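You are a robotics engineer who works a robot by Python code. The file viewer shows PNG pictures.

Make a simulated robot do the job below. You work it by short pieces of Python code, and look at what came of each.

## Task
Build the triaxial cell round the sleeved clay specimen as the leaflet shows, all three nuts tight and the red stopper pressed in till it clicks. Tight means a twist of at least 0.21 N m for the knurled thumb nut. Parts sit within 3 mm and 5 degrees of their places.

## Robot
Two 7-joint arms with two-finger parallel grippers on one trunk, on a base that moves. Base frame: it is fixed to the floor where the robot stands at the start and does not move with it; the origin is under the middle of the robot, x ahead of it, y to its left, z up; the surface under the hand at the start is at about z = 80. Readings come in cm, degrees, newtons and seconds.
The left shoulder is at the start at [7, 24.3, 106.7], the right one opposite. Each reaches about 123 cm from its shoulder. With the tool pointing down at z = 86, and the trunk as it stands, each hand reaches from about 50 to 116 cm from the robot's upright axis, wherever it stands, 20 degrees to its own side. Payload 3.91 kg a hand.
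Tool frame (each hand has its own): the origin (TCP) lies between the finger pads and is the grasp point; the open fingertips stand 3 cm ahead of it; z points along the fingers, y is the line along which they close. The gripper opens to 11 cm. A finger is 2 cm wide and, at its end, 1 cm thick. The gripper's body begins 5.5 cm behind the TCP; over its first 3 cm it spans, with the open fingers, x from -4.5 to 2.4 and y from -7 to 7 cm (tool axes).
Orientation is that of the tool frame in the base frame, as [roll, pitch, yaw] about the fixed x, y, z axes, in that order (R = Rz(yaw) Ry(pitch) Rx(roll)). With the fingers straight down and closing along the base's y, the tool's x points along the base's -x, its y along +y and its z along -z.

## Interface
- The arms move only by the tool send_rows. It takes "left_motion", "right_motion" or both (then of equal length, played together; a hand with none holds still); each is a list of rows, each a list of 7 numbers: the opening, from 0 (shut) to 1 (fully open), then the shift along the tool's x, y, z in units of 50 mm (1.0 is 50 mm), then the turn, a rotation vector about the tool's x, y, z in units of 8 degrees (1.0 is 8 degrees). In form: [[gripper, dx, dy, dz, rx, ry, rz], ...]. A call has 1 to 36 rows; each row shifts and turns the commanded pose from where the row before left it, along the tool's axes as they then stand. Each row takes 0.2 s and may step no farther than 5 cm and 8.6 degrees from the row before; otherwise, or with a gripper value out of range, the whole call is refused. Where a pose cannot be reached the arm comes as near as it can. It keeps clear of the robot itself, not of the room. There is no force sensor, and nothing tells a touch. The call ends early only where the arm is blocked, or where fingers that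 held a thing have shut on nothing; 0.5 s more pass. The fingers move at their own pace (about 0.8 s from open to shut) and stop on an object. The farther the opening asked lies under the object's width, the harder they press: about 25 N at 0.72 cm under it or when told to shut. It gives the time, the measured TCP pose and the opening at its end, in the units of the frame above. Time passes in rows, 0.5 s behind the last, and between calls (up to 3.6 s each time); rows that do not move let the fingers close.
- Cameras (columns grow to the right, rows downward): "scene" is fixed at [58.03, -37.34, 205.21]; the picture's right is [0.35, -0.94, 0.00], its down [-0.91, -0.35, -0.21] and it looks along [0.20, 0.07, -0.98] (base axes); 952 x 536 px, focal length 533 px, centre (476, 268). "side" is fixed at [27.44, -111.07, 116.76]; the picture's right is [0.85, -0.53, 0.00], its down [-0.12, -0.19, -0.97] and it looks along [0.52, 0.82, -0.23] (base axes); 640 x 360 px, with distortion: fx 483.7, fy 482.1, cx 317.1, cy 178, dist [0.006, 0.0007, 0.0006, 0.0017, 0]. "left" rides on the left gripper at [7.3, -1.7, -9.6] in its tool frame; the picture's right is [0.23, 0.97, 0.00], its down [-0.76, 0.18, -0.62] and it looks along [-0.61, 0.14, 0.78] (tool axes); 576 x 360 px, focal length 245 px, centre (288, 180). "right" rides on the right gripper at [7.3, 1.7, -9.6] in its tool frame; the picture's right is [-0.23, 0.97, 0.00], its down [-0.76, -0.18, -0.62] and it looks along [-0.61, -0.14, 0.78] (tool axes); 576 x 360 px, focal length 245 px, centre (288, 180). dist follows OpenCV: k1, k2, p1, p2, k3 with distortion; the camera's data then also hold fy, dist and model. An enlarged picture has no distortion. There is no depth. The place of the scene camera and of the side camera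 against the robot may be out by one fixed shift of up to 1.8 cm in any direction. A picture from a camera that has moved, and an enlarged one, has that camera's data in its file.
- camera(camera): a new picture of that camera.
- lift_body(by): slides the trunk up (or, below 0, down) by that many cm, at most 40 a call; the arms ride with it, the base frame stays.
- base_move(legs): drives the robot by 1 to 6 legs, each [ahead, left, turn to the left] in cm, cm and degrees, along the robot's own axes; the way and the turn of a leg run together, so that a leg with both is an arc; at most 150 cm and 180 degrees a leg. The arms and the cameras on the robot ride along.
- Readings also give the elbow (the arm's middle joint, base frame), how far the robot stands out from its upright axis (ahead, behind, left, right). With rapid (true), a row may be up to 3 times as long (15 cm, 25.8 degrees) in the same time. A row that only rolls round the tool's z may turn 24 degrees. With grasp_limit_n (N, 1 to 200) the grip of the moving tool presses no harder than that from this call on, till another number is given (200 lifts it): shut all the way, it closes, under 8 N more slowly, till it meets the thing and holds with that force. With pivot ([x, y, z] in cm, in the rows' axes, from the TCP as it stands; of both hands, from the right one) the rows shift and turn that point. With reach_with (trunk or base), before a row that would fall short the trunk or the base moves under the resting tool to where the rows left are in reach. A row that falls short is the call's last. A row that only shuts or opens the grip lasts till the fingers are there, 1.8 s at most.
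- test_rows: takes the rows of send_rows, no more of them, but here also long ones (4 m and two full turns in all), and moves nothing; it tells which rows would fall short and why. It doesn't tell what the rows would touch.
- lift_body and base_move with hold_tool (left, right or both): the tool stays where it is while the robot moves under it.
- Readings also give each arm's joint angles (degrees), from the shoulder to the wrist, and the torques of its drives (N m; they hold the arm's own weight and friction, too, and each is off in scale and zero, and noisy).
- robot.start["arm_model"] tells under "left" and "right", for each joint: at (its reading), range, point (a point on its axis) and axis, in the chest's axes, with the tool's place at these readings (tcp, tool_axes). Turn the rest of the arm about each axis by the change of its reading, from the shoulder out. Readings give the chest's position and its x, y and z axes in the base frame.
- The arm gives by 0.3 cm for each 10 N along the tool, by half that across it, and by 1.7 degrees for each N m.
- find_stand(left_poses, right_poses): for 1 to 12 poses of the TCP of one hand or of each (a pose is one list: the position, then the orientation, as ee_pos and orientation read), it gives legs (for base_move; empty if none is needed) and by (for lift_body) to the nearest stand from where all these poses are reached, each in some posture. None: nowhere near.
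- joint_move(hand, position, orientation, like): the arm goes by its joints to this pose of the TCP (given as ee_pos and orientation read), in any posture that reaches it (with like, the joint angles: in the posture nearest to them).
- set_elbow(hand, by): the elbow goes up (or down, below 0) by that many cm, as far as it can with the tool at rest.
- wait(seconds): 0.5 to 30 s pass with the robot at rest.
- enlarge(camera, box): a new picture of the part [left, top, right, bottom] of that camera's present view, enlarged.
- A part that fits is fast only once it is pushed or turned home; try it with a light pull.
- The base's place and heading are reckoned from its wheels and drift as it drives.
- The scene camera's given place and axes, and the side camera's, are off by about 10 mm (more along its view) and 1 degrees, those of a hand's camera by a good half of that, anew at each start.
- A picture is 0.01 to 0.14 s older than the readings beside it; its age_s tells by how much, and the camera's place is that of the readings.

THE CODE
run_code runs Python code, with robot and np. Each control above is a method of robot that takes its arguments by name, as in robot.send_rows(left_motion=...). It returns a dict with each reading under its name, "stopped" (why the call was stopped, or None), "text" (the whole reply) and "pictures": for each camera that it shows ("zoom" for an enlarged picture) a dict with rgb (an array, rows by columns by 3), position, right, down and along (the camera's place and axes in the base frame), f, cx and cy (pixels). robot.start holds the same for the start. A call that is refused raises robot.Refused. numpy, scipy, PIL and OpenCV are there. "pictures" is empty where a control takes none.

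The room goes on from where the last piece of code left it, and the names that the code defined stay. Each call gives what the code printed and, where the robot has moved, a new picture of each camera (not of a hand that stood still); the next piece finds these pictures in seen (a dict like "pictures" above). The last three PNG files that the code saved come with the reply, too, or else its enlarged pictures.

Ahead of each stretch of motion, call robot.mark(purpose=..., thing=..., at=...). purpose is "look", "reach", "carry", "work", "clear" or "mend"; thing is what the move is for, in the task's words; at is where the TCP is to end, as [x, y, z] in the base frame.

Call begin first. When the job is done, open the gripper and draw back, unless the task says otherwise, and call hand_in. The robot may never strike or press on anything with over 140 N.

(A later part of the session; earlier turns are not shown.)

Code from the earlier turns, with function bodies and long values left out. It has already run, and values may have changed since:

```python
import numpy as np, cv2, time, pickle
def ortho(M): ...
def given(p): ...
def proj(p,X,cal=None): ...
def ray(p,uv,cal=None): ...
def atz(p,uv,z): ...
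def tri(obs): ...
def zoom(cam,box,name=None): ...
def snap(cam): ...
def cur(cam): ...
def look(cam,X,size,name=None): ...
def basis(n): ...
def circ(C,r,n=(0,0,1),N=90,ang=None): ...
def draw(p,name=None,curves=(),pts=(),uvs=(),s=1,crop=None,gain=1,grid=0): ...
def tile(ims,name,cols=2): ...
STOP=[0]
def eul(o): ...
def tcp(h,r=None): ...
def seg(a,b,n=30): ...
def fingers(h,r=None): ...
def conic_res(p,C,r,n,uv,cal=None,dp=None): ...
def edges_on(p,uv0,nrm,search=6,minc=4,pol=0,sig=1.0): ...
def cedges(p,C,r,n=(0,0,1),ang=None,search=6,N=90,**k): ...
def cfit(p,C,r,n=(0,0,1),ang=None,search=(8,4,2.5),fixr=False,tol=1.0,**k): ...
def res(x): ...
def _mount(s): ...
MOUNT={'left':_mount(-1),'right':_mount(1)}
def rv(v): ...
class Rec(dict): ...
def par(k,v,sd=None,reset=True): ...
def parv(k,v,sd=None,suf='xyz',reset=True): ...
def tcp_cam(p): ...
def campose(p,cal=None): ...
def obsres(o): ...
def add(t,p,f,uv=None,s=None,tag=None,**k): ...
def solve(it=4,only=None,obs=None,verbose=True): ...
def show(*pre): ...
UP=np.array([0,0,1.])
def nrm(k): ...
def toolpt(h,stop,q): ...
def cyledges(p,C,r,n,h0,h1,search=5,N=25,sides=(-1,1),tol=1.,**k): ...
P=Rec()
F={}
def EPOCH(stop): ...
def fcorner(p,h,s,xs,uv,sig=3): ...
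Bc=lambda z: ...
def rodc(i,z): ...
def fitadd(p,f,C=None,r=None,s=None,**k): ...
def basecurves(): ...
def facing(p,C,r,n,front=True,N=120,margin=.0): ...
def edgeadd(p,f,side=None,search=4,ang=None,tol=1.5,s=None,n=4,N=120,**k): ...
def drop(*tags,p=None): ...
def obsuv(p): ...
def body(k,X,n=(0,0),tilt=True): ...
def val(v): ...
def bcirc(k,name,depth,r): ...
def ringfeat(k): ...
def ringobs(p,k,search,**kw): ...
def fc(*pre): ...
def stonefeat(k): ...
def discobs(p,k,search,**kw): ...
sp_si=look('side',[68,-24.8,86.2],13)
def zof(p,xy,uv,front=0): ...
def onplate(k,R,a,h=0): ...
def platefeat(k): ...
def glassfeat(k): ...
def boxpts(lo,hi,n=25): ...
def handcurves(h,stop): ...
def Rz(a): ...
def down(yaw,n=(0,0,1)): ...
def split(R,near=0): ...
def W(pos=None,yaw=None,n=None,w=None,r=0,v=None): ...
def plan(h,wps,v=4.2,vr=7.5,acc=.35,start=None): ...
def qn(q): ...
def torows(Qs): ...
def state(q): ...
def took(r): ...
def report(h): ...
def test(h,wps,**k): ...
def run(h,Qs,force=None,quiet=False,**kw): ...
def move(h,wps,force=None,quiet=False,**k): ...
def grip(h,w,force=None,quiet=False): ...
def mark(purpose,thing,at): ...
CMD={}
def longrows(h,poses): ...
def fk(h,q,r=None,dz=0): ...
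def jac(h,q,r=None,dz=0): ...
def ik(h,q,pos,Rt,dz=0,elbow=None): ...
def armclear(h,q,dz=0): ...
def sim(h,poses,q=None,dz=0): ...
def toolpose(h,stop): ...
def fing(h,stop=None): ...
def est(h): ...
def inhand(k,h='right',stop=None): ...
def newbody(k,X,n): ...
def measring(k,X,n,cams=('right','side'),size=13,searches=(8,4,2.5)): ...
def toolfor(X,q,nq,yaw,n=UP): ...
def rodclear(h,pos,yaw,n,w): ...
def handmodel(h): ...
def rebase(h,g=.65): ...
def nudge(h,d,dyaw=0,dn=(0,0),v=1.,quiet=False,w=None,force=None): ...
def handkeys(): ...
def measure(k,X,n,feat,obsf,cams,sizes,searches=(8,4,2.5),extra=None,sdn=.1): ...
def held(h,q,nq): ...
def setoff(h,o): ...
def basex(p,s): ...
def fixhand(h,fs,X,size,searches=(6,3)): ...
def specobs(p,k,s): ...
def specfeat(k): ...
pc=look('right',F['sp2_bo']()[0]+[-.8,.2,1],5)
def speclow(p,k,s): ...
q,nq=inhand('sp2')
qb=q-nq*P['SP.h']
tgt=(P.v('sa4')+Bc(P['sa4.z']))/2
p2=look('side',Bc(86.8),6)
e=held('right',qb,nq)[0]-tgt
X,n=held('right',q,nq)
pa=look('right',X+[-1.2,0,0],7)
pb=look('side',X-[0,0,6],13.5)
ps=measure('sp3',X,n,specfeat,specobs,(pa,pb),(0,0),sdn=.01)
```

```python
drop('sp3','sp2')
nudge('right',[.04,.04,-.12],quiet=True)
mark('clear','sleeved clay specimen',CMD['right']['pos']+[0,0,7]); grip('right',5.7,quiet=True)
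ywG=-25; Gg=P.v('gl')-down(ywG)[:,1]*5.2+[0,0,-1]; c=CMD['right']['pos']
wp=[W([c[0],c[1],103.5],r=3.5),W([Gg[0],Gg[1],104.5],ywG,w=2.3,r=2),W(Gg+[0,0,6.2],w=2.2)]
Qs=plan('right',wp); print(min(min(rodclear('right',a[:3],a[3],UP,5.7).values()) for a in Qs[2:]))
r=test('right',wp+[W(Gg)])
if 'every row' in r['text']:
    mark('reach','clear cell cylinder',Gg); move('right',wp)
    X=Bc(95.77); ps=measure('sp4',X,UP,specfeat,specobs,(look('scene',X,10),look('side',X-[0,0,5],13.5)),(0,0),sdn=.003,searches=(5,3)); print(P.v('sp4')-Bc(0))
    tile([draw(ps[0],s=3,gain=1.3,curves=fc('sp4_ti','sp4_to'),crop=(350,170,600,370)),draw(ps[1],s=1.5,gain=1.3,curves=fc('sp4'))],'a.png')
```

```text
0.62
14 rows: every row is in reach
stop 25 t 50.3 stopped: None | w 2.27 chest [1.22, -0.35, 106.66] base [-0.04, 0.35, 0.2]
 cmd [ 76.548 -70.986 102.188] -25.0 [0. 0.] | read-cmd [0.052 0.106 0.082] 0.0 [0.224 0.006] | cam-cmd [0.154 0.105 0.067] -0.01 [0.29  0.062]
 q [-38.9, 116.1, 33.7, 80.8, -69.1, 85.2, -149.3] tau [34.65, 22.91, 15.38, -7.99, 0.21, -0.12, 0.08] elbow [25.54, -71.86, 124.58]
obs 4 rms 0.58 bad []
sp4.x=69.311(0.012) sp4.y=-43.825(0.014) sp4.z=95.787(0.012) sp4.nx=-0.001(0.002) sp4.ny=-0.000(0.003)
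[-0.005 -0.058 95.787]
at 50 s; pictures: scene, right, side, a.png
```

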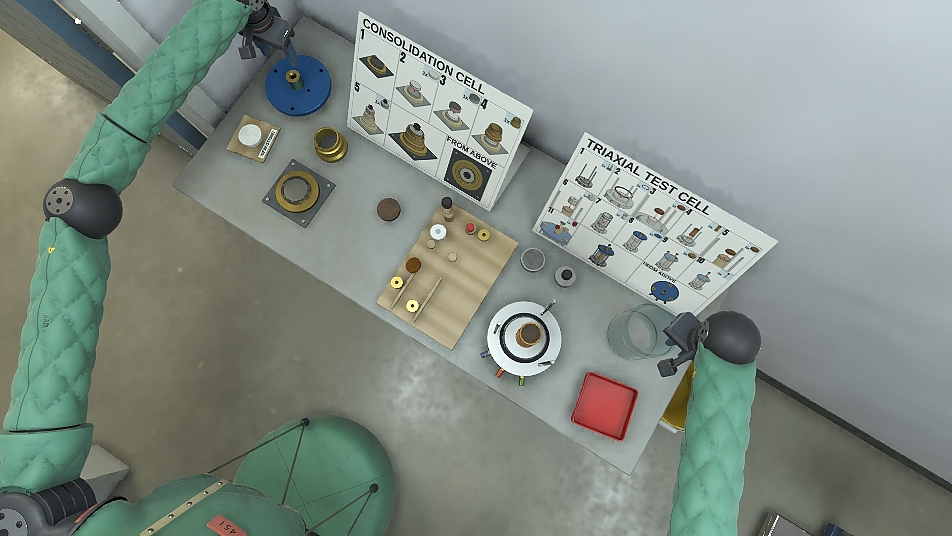

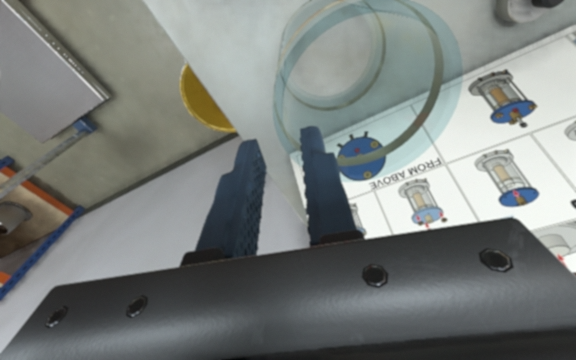

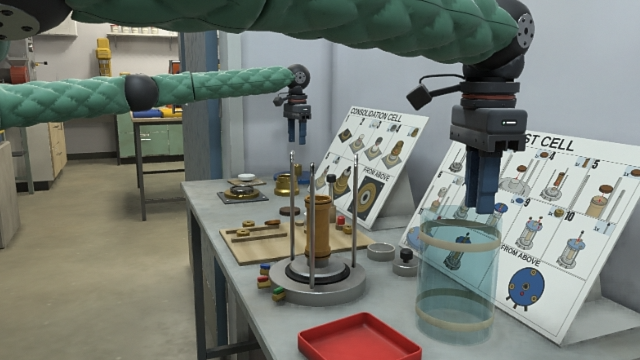

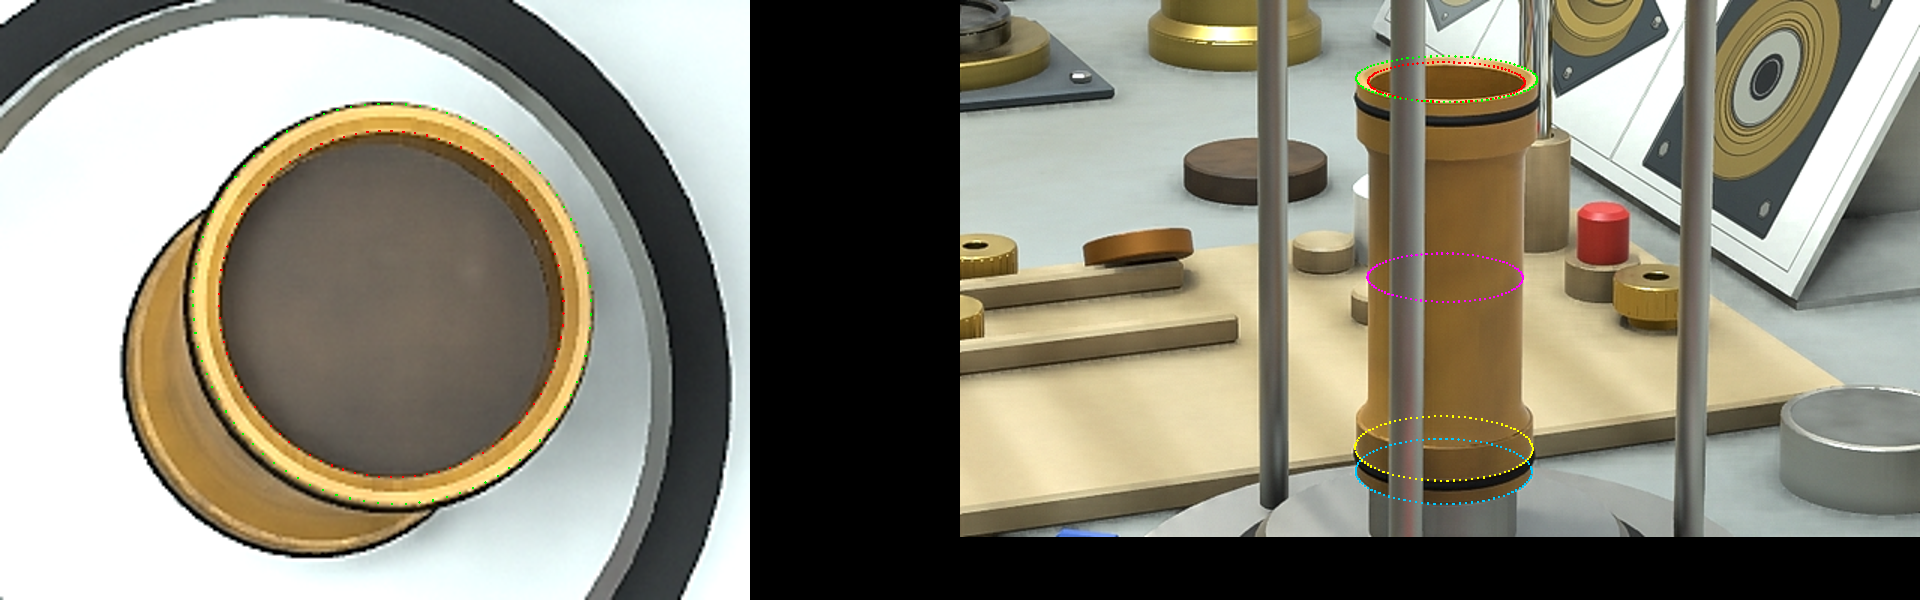

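```python
pb=look('side',P.v('stB'),6); discobs(pb,'stB',3); pc=look('scene',P.v('stB'),10); discobs(pc,'stB',3); solve(); show('stB','S.')
print(est('left'),CMD['left'])
rebase('left',.6)
n=nrm('stB'); yawB=np.degrees(np.arctan2(n[1],n[0]))-180; G=P.v('stB')+n*(3-.42); print(n,yawB,G)
wp=[W(G+n*16,yawB,n,w=4.9,r=9),W(G+n*2.5)]
r=test('left',wp+[W(G)])
print(robot.test_rows(left_motion=longrows('left',[np.r_[G+n*16,yawB,np.degrees(n[:2])],np.r_[G,yawB,np.degrees(n[:2])],[76,-14,104,yawB],[69.3,-43.8,104,yawB],[69.3,-43.8,98.8,yawB]]))['text'])
if 'every row' in r['text']:
    mark('reach','upper porous stone',G); move('left',wp)
    p1=look('left',P.v('stB'),6); discobs(p1,'stB',14); p2=look('side',P.v('stB')+[0,0,1.5],7)
    solve(only=handkeys()); drop('',p=[p1]); discobs(p1,'stB',4); solve(); print(inhand('stB','left')); show('stB','left@%d'%STOP[0])
    tile([draw(p,s=1.5,gain=1.3,curves=fc('stB')+fing('left'),grid=20) for p in (p1,p2)],'a.png')
```

```text
obs 199 rms 0.55 bad []
stB.x=75.863(0.020) stB.y=-13.586(0.018) stB.z=82.391(0.065) stB.nx=0.093(0.007) stB.ny=0.477(0.008)
S.r=1.875(0.003) S.t=0.731(0.010)
(array([108.262,  31.34 ,  96.093]), np.float64(-0.14385891638656298), array([0.005, 0.   , 1.   ])) {'pos': array([108.28,  31.23,  96.  ]), 'yaw': 0.0, 'n': array([0., 0., 1.]), 'w': 6.0}
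 err [-0.018  0.11   0.093 -0.144  0.264  0.02 ] offset in all [-0.011  0.066  0.056 -0.086  0.159  0.012]
[0.083 0.429 0.899] -100.98812661419838 [ 76.078 -12.478  84.711]
21 rows: every row is in reach
every row is in reach
stop 26 t 55.2 stopped: None | w 4.86 chest [1.16, -0.38, 106.56] base [-0.04, 0.35, 0.2]
 cmd [ 76.286 -11.405  86.959] -100.99 [ 4.775 24.593] | read-cmd [ 0.024 -0.015 -0.079] 0.41 [-0.286 -0.063] | cam-cmd [ 0.035 -0.224 -0.024] 0.37 [-0.178 -0.134]
 q [79.6, 23.7, -78.4, 96.3, 93.7, -75.5, -30.5] tau [70.46, 0.73, 26.73, 5.15, 0.74, -0.85, 0.13] elbow [57.64, 42.83, 98.32]
obs 2 rms 9.65 bad [('stB_t', 'left', 156, np.float64(3.7)), ('stB_b', 'left', 156, np.float64(13.1))]
obs 201 rms 0.55 bad []
(array([-0.029, -0.105,  4.909]), array([ 0.002,  0.002, -1.   ]))
stB.x=75.848(0.018) stB.y=-13.591(0.017) stB.z=82.451(0.055) stB.nx=0.092(0.007) stB.ny=0.475(0.007)
left@26.x=0.034(0.023) left@26.y=0.035(0.034) left@26.z=-0.047(0.029) left@26.a=0.007(0.060) left@26.b=-0.006(0.060) left@26.c=0.002(0.060)
at 55 s; pictures: scene, left, side, a.png
```

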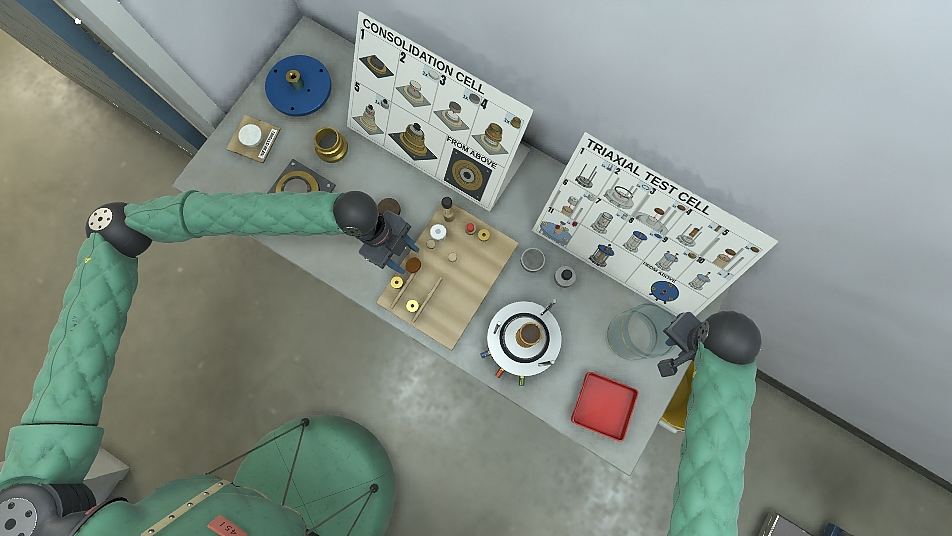

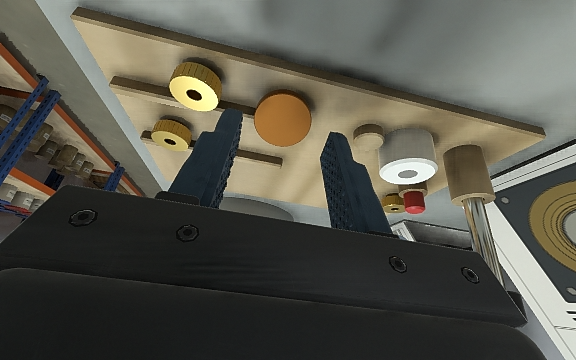

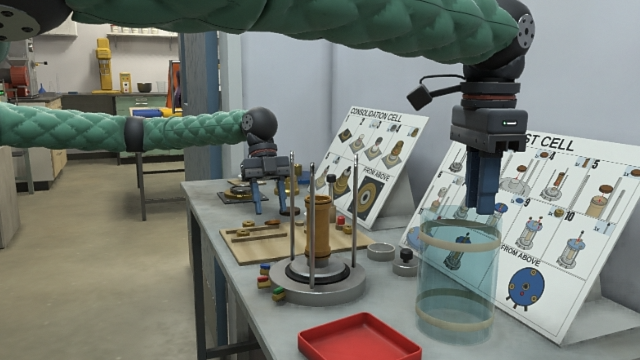

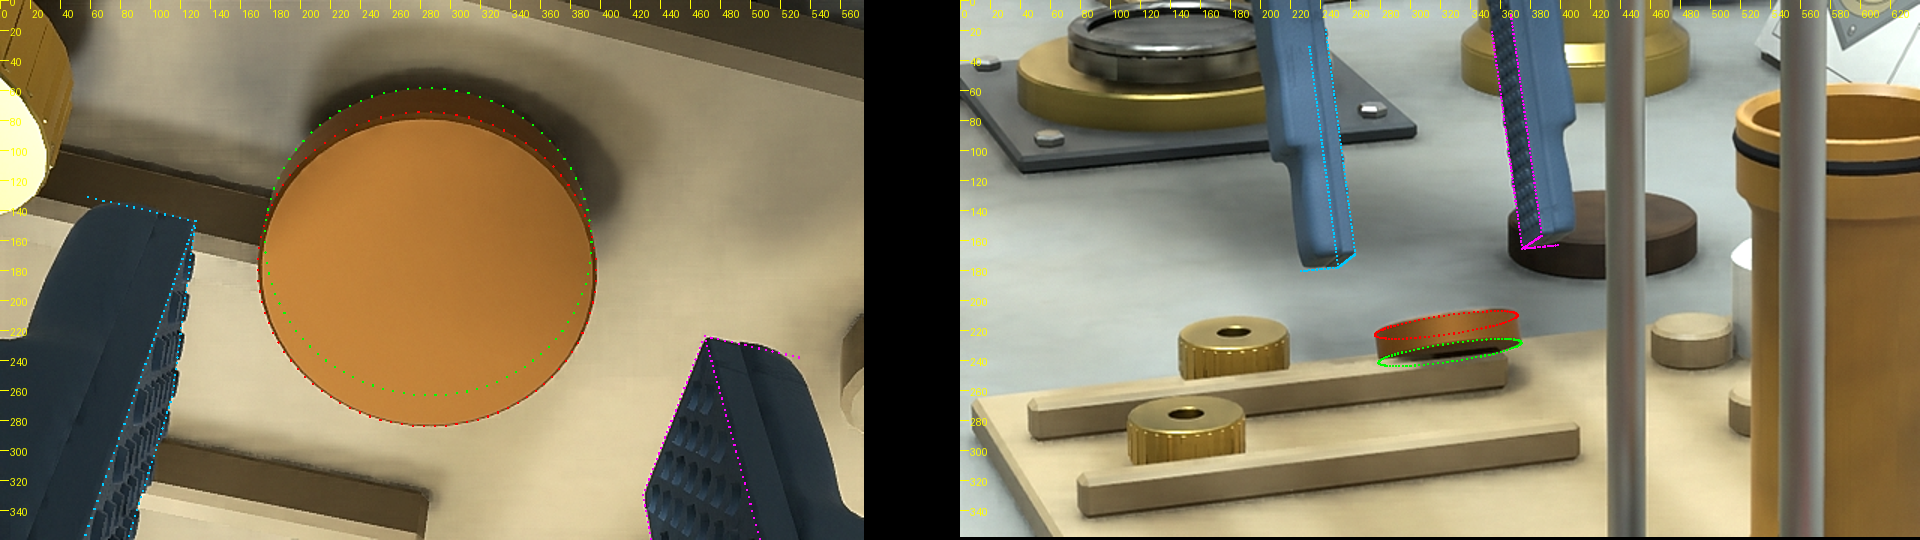

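```python
fcorner(p1,'left',-1,1,(129.5,148),2); fcorner(p1,'left',1,1,(470.5,224),2); solve()
q,nq=inhand('stB','left'); t,R=toolpose('left',STOP[0]); d=R@np.array([q[0]*.6,q[1]*.6,q[2]-2.60]); nudge('left',d,v=1.2)
p1=look('left',P.v('stB'),6)
for s in (10,4):
    drop('',p=[p1]); edgeadd(p1,'stB_t','back',s,minc=8); 
    if s<5: edgeadd(p1,'stB_b','front',s,minc=3)
    solve(only=handkeys())
q,nq=inhand('stB','left'); print(q,nq); p2=look('side',P.v('stB')+[0,0,1.5],7)
tile([draw(p1,s=1.5,gain=1.3,curves=fc('stB')),draw(p2,s=3,gain=1.3,crop=(180,120,460,300))],'a.png')
```

```text
obs 203 rms 0.55 bad []
stop 27 t 56.3 stopped: None | w 4.86 chest [1.16, -0.39, 106.56] base [-0.04, 0.35, 0.2]
 cmd [ 76.036 -12.395  84.885] -100.99 [ 4.775 24.593] | read-cmd [-0.036  0.095 -0.115] 0.41 [-0.286 -0.063] | cam-cmd [ 0.032  0.004 -0.166] 0.36 [-0.097 -0.217]
 q [78.3, 23.0, -79.1, 96.0, 92.2, -74.5, -30.3] tau [70.87, -0.13, 26.66, 4.98, 0.46, -0.51, 0.28] elbow [57.31, 42.06, 96.86]
obs 1 rms 0.45 bad []
obs 2 rms 0.44 bad []
[-0.107  0.029  2.601] [ 0.003  0.001 -1.   ]
at 56 s; pictures: scene, left, side, a.png
```

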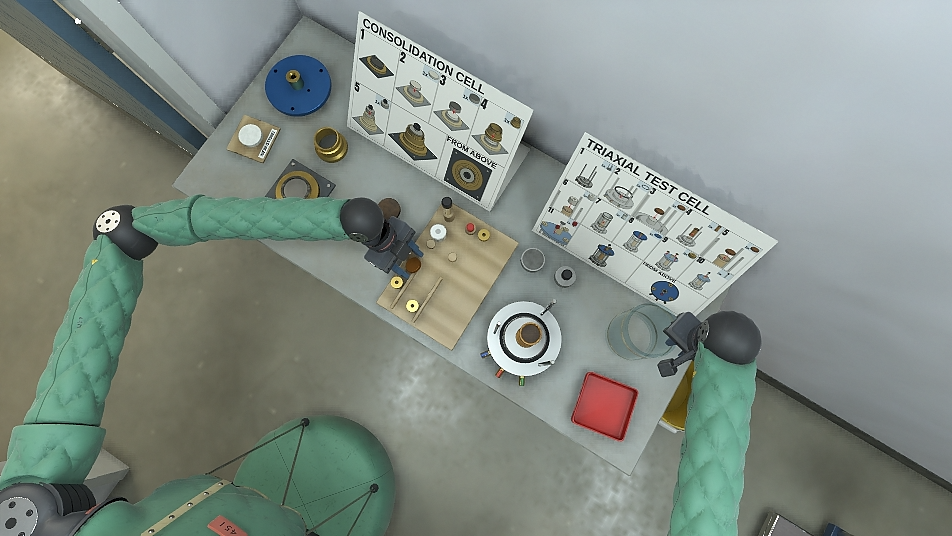

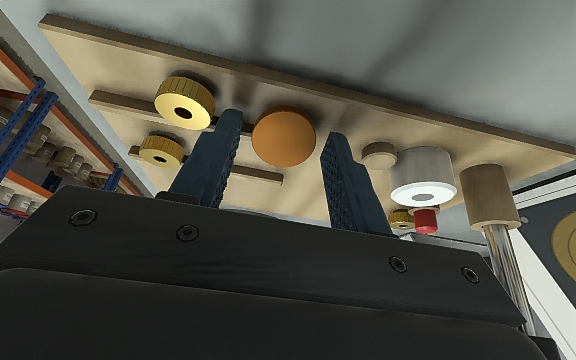

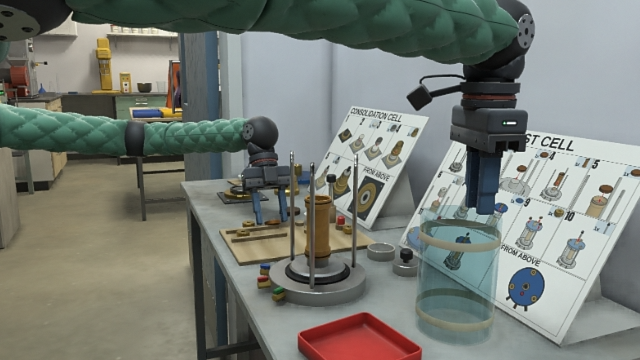

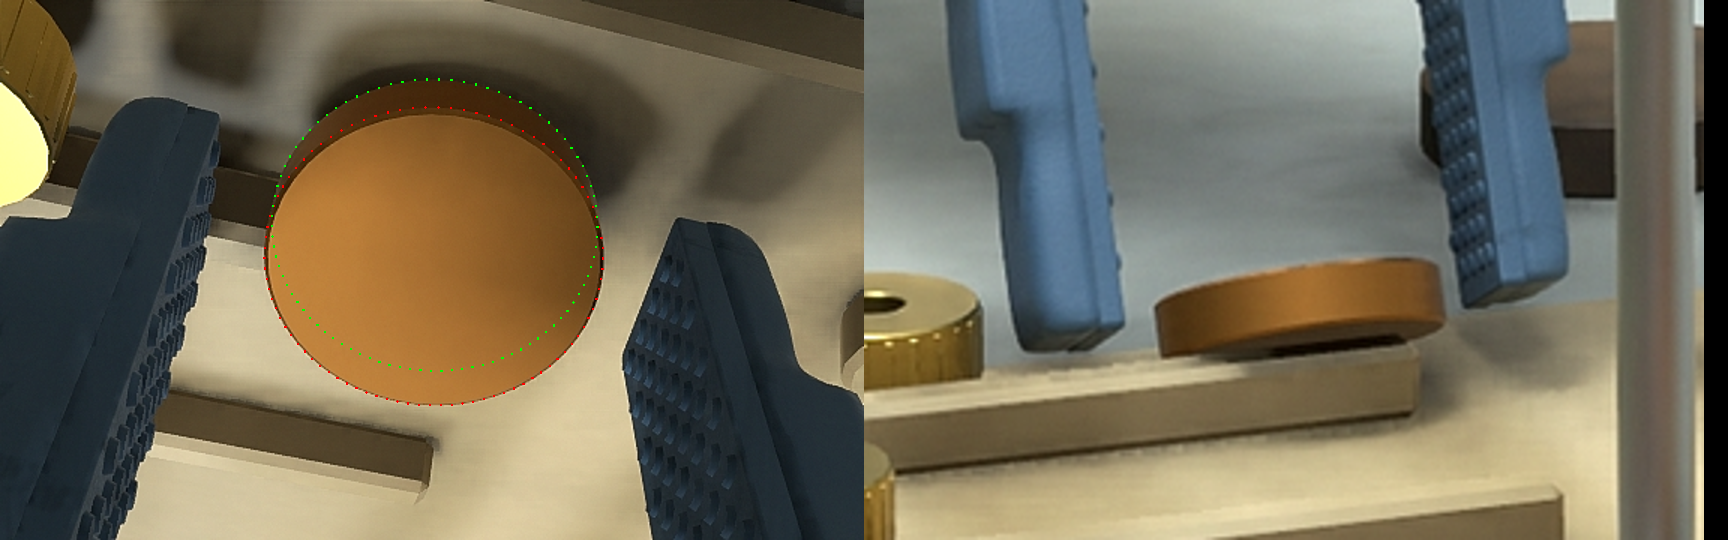

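```python
grip('left',0,force=15)
def heldstone(p,k,s):
    if p['cam'] in MOUNT:
        R=toolpose(p['cam'],p['stop'])[1]
        for f,fr in((k+'_t',False),(k+'_b',True)):
            g=F[f](); a=facing(p,*g,front=fr); a=a[np.abs((circ(*g,ang=a)-g[0])@R[:,0])>.55]; edgeadd(p,f,None,s,ang=a,minc=3)
    else: discobs(p,k,s)
ps=measure('sb1',P.v('stB'),nrm('stB'),stonefeat,heldstone,('left','side'),(6,6),searches=(5,3),sdn=.03); q,nq=inhand('sb1','left'); print(q,nq)
tile([draw(ps[0],s=1.5,gain=1.3,curves=fc('sb1')),draw(ps[1],s=3,gain=1.3,curves=fc('sb1'),crop=(180,90,460,270))],'a.png')
c=CMD['left']['pos']; n=CMD['left']['n']; yw=-112
T=P.v('sp4')+[0,0,.77+1.0]-down(yw)@q
wp=[W(c+n*3,v=1.8,r=1.2),W([76.5,-14,104],-104,n*.4+UP*.6,r=10),W([74.5,-37,104],yw,UP,r=4),W([T[0],T[1],103.5],r=2.5),W(T)]
Qs=plan('left',wp); print(min(min(rodclear('left',a[:3],a[3],qn(a),3.7).values()) for a in Qs))
r=test('left',wp)
```

```text
stop 28 t 57.5 stopped: None | w 3.63 chest [1.16, -0.39, 106.55] base [-0.04, 0.35, 0.2]
 cmd [ 76.036 -12.395  84.885] -100.99 [ 4.775 24.593] | read-cmd [ 0.064 -0.115 -0.055] 0.39 [-0.171  0.007] | cam-cmd [ 0.115 -0.124 -0.12 ] 0.32 [-0.075 -0.046]
 q [78.3, 22.9, -79.0, 95.8, 92.3, -74.5, -30.5] tau [71.09, -0.73, 26.52, 5.83, 0.15, -0.72, 0.37] elbow [57.45, 42.01, 96.62]
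obs 4 rms 1.0 bad []
sb1.x=75.855(0.026) sb1.y=-13.704(0.042) sb1.z=82.464(0.018) sb1.nx=0.095(0.010) sb1.ny=0.495(0.009)
[-0.09  -0.002  2.611] [ 0.015 -0.    -1.   ]
1.33
16 rows: every row is in reach
at 57 s; pictures: scene, left, side, a.png
```

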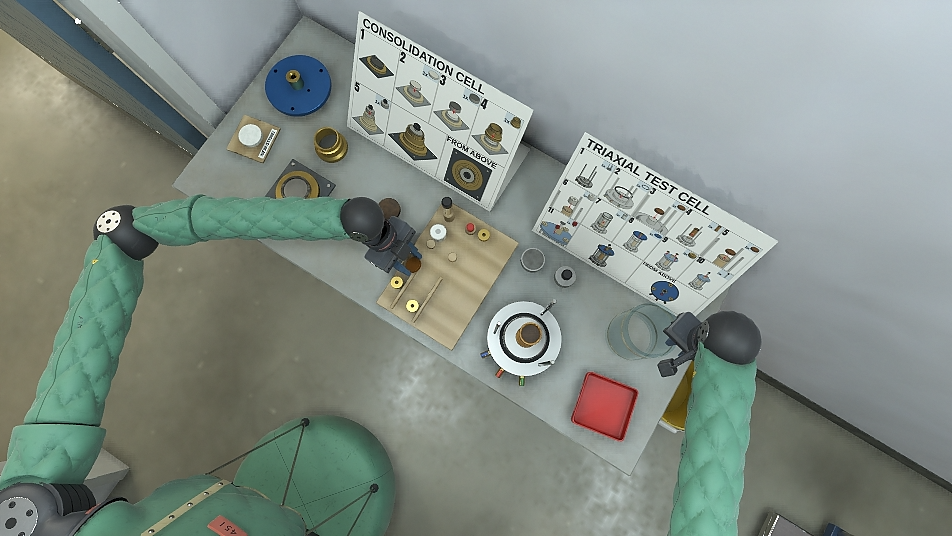

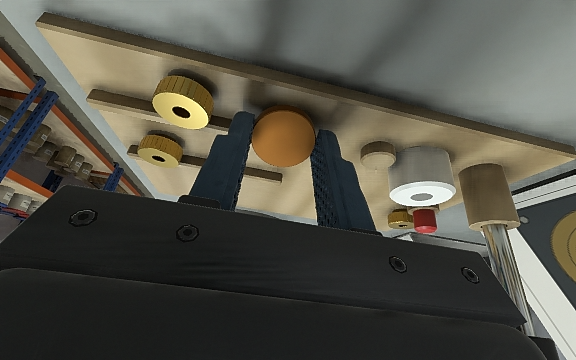

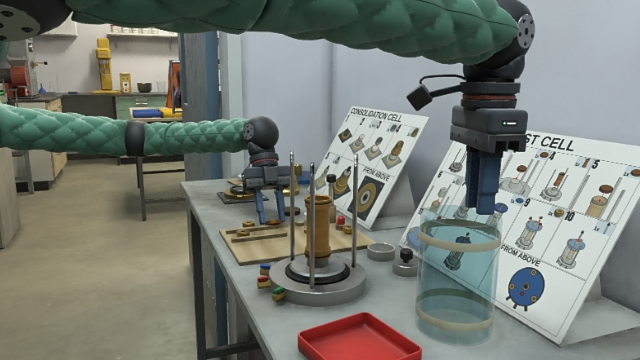

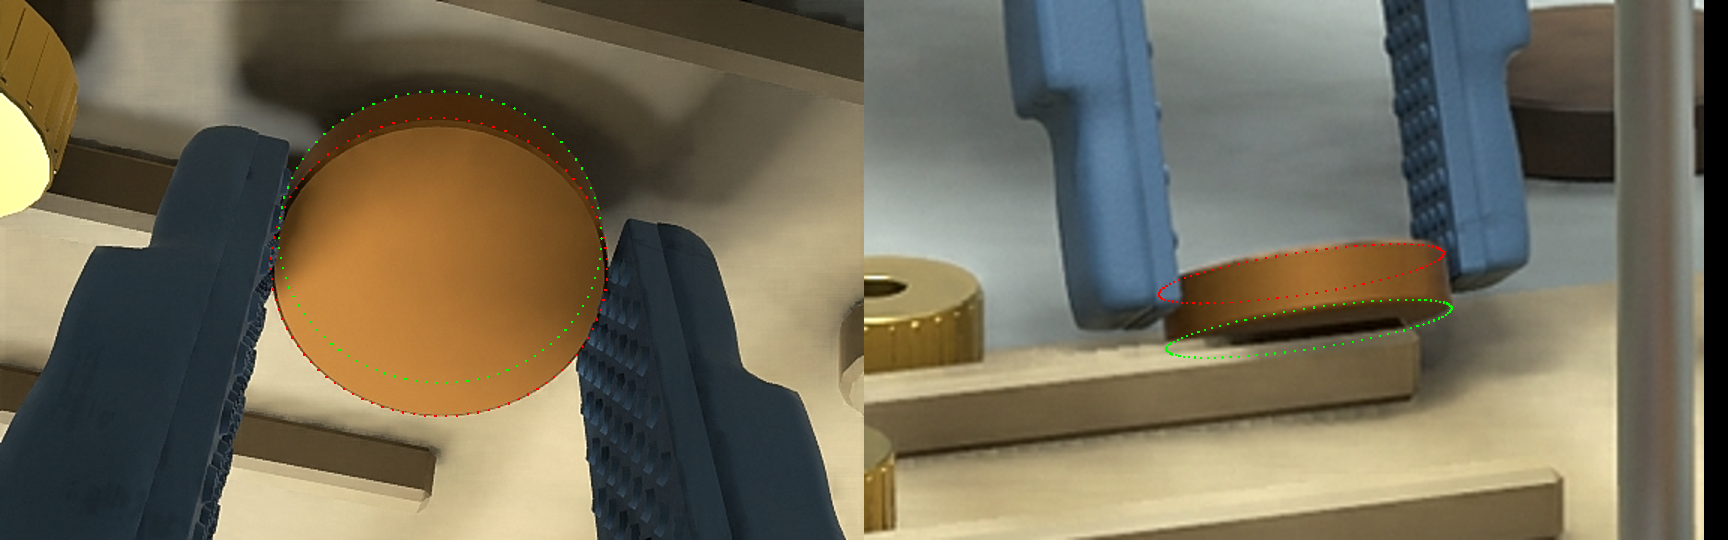

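```python
wp=[W(c+n*3,v=1.8,r=1.2),W([77,-14,105],-104,n*.4+UP*.6,r=10),W([76.5,-37.5,105],yw,UP,r=5),W([T[0],T[1],103.5],r=2.5),W(T)]
Qs=plan('left',wp); cl=min(min(rodclear('left',a[:3],a[3],qn(a),3.7).values()) for a in np.vstack([Qs,(Qs[1:]+Qs[:-1])/2])); print(cl)
r=test('left',wp)
def sleevex(p,s):
    if p['cam'] in MOUNT:
        for f in ('b1','b2'): edgeadd(p,f,None,s)
if 'every row' in r['text'] and cl>1.6:
    mark('carry','upper porous stone',T-[0,0,1.25]); move('left',wp)
    p0=fixhand('left',['b1','b2'],Bc(84),15)
    ps=measure('sb2',*held('left',q,nq),stonefeat,heldstone,('left','side'),(6,6),searches=(8,4,2.5),sdn=.03); print(inhand('sb2','left'),F['sb2_b']()[0]-P.v('sp4'))
    tile([draw(ps[0],s=1.5,gain=1.3,curves=fc('sb2','sp4_t')),draw(ps[1],s=3,gain=1.3,curves=fc('sb2','sp4_to'),crop=(180,120,460,300)),draw(p0,s=1.5,curves=basecurves())],'a.png')
```

```text
1.7
17 rows: every row is in reach
stop 29 t 61.1 stopped: None | w 3.63 chest [1.04, -0.71, 106.51] base [-0.04, 0.35, 0.2]
 cmd [ 69.342 -43.738 100.22 ] -112.0 [0. 0.] | read-cmd [ 0.038  0.038 -0.07 ] 0.1 [-0.13  -0.055] | cam-cmd [ 0.087  0.044 -0.117] 0.18 [-0.08  -0.121]
 q [98.1, -16.2, -84.4, 64.7, 95.1, -95.8, -30.3] tau [69.1, 4.64, 24.91, -2.28, 0.34, -1.1, 0.08] elbow [57.52, 5.53, 114.34]
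obs 2 rms 0.68 bad []
obs 6 rms 0.7 bad []
sb2.x=69.334(0.014) sb2.y=-43.842(0.017) sb2.z=97.534(0.008) sb2.nx=-0.008(0.006) sb2.ny=-0.012(0.005)
(array([-0.074, -0.007,  2.557]), array([-0.013, -0.002, -1.   ])) [ 0.033 -0.012  0.965]
at 61 s; pictures: scene, left, side, a.png
```

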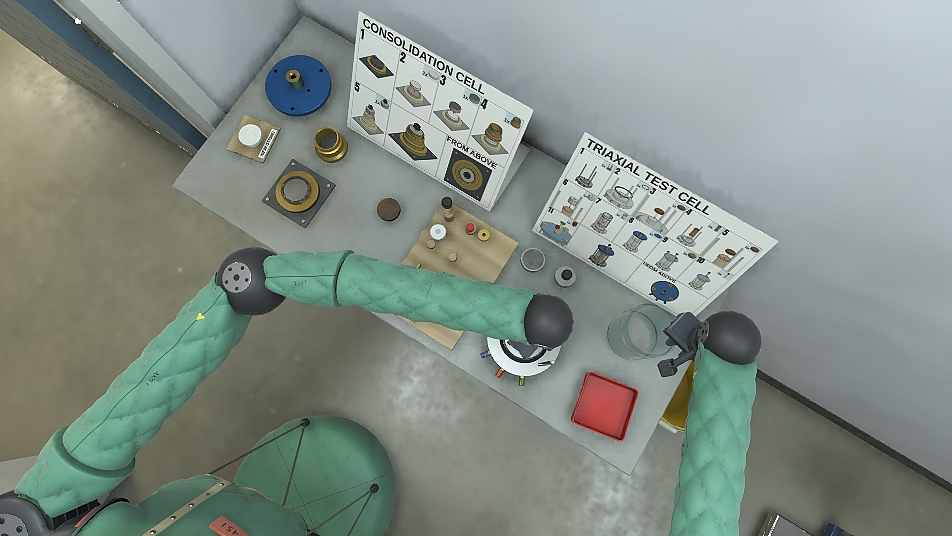

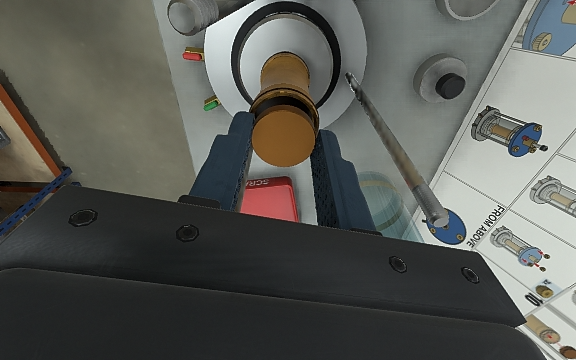

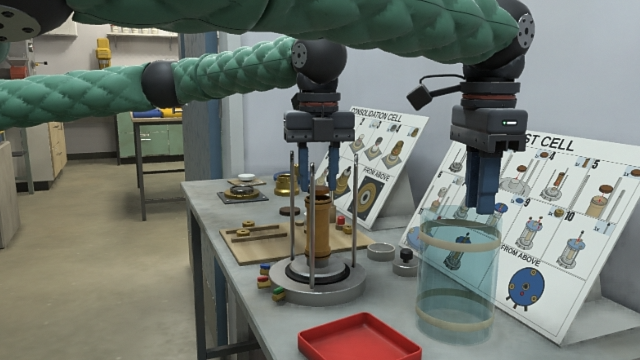

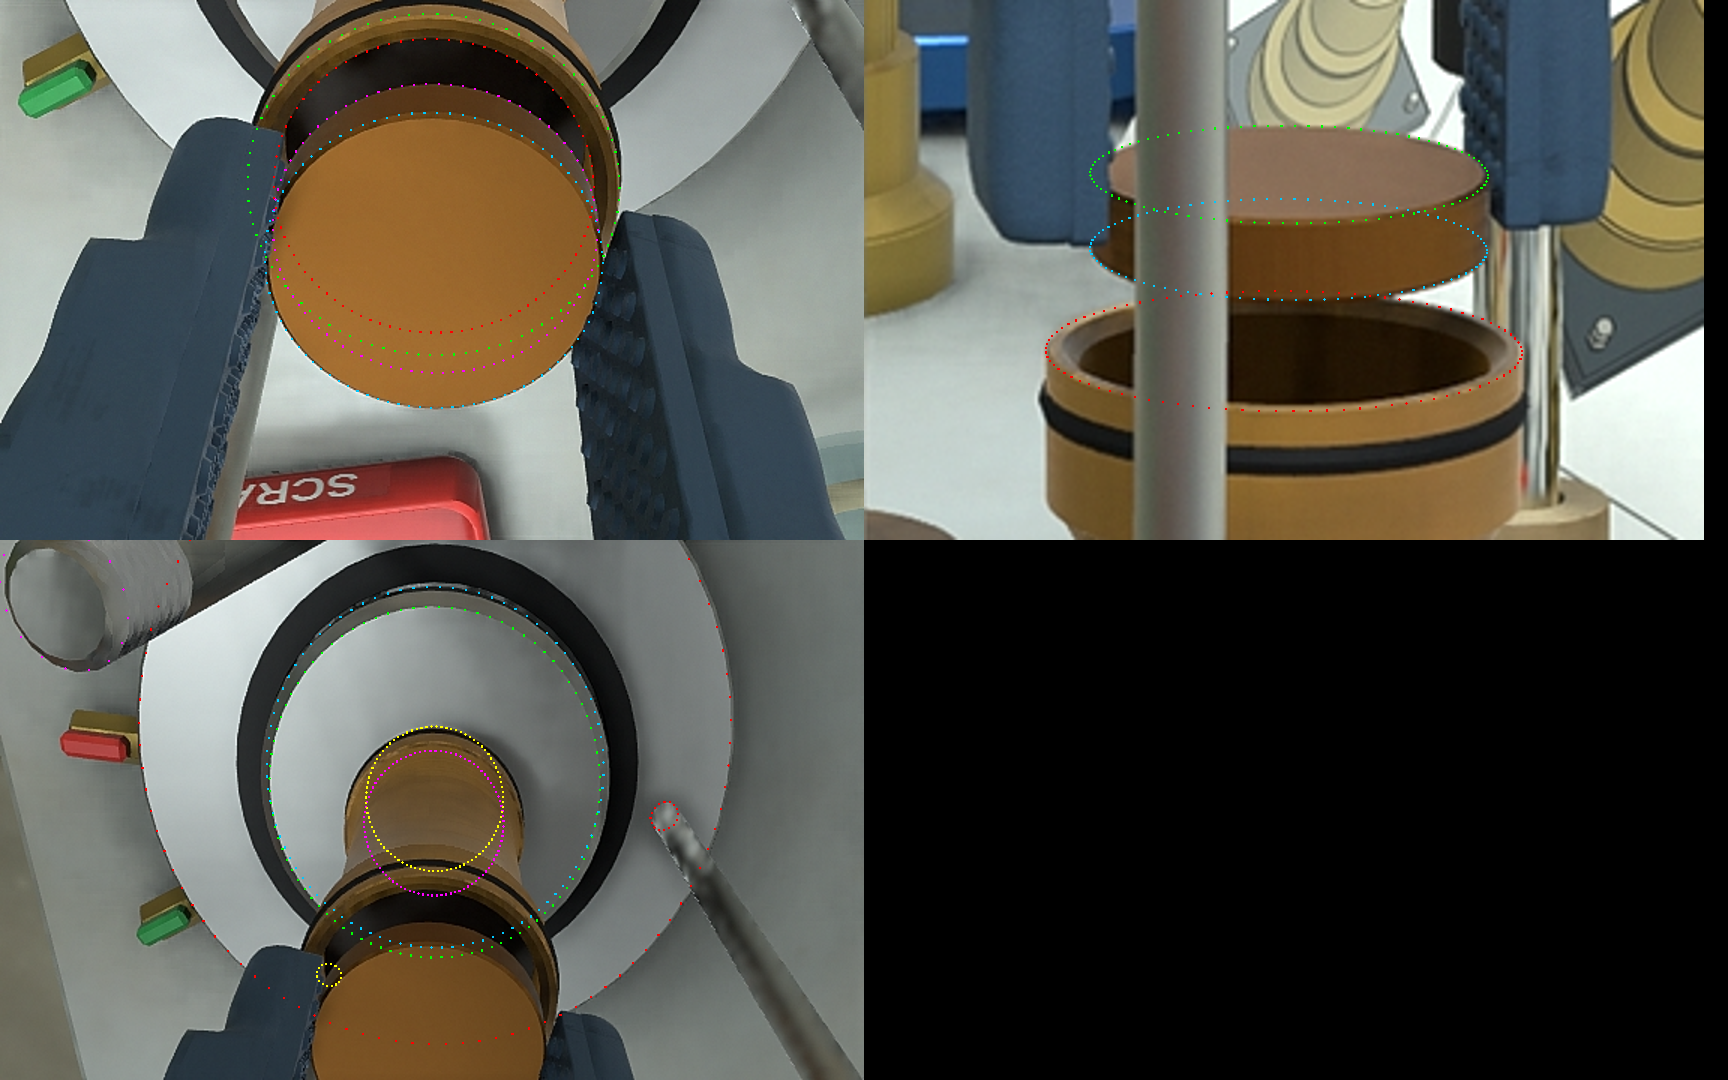

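```python
pr=look('left',rodc(1,103),1.5); fitadd(pr,'rtc1',search=(8,3),N=60,pol=-1,s=2); solve(); q,nq=inhand('sb2','left'); print(q,F['sb2_b']()[0]-P.v('sp4'))
e=F['sb2_b']()[0]-P.v('sp4'); tipz=toolpt('left',STOP[0],[0,0,3])[2]; dz=P['sp4.z']+.12-tipz; print(dz)
nudge('left',[-.5*e[0],-.5*e[1],dz],v=.5)
p0=fixhand('left',['b1','b2'],Bc(84),15); print(held('left',q+[0,0,.73],nq)[0]-P.v('sp4'),toolpt('left',STOP[0],[0,0,3])[2]-P['sp4.z'])
p1=look('left',P.v('sp4'),6); p2=look('side',P.v('sp4'),6)
tile([draw(p1,s=1.5,gain=1.3),draw(p2,s=3,gain=1.3,crop=(180,90,460,270))],'a.png')
```

```text
rtc1 left d [-0.059 -0.022  0.   ] r 0.303 (0.303) n 42
obs 216 rms 0.56 bad []
[-0.082 -0.006  2.564] [0.057 0.01  0.962]
-1.126995277946449
stop 30 t 62.5 stopped: None | w 3.63 chest [1.02, -0.73, 106.51] base [-0.04, 0.35, 0.2]
 cmd [ 69.313 -43.743  99.093] -112.0 [0. 0.] | read-cmd [ 0.017 -0.107 -0.043] 0.1 [-0.13  -0.055] | cam-cmd [ 0.032 -0.149 -0.194] 0.09 [-0.124 -0.065]
 q [97.4, -16.2, -84.8, 64.9, 94.6, -95.4, -30.3] tau [66.84, 5.13, 24.21, -2.92, 0.19, -1.13, 0.24] elbow [57.44, 5.85, 113.51]
obs 2 rms 0.52 bad []
[ 0.019 -0.083 -0.124] 0.17050127331715714
at 63 s; pictures: scene, left, side, a.png
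```

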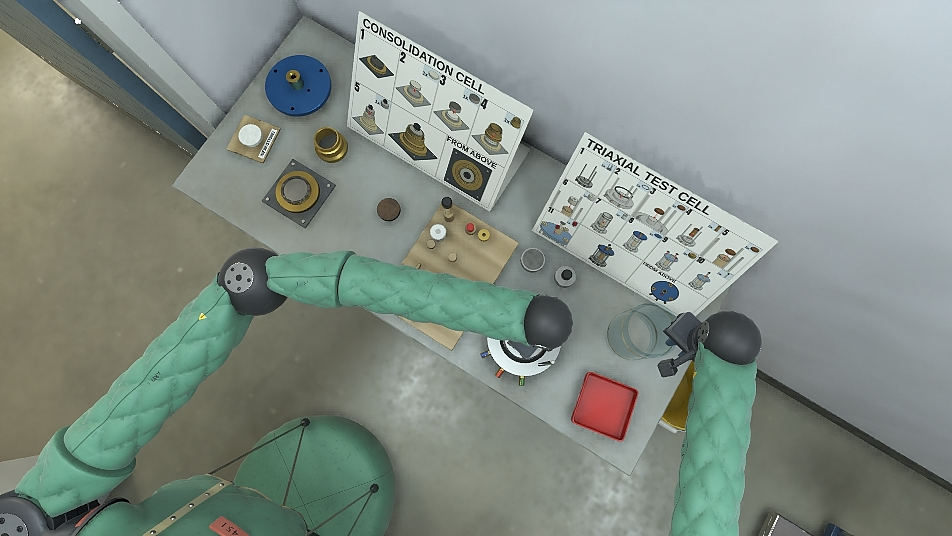

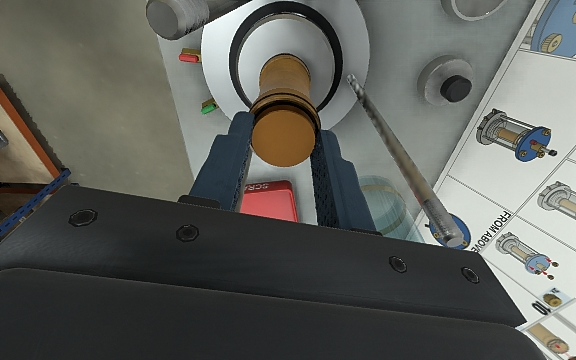

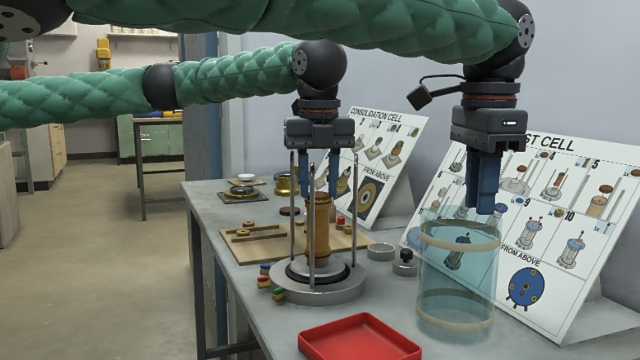

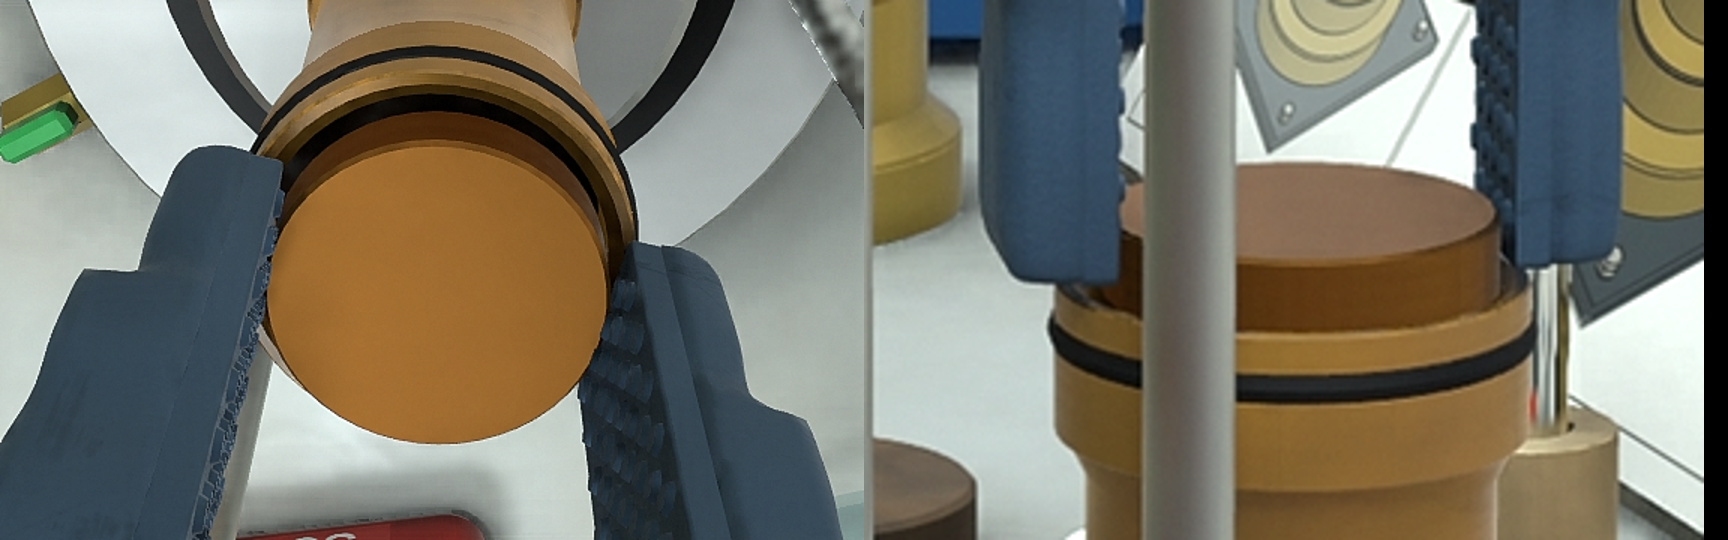

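```python
mark('clear','upper porous stone',CMD['left']['pos']+[0,0,6]); grip('left',5.0)
p0=fixhand('left',['b1','b2'],Bc(84),15)
p1=look('left',P.v('sp4'),6); p2=look('side',P.v('sp4'),6)
cv=[circ(P.v('sp4')-[0,0,.6],1.83),circ(*F['sp4_ti']())]
tile([draw(p1,s=1.5,gain=1.5,curves=cv),draw(p2,s=3,gain=1.5,crop=(180,90,460,270),curves=cv)],'a.png')
```

```text
stop 31 t 63.3 stopped: None | w 5.02 chest [1.02, -0.72, 106.51] base [-0.04, 0.35, 0.2]
 cmd [ 69.313 -43.743  99.093] -112.0 [0. 0.] | read-cmd [ 0.007 -0.067 -0.023] 0.1 [-0.037 -0.093] | cam-cmd [ 0.024 -0.1   -0.16 ] 0.1 [-0.07  -0.119]
 q [97.4, -16.2, -84.8, 65.0, 94.7, -95.5, -30.2] tau [68.97, 3.43, 23.48, -2.07, 0.18, -0.98, 0.25] elbow [57.44, 5.85, 113.51]
obs 2 rms 0.5 bad []
at 63 s; pictures: scene, left, side, a.png
```

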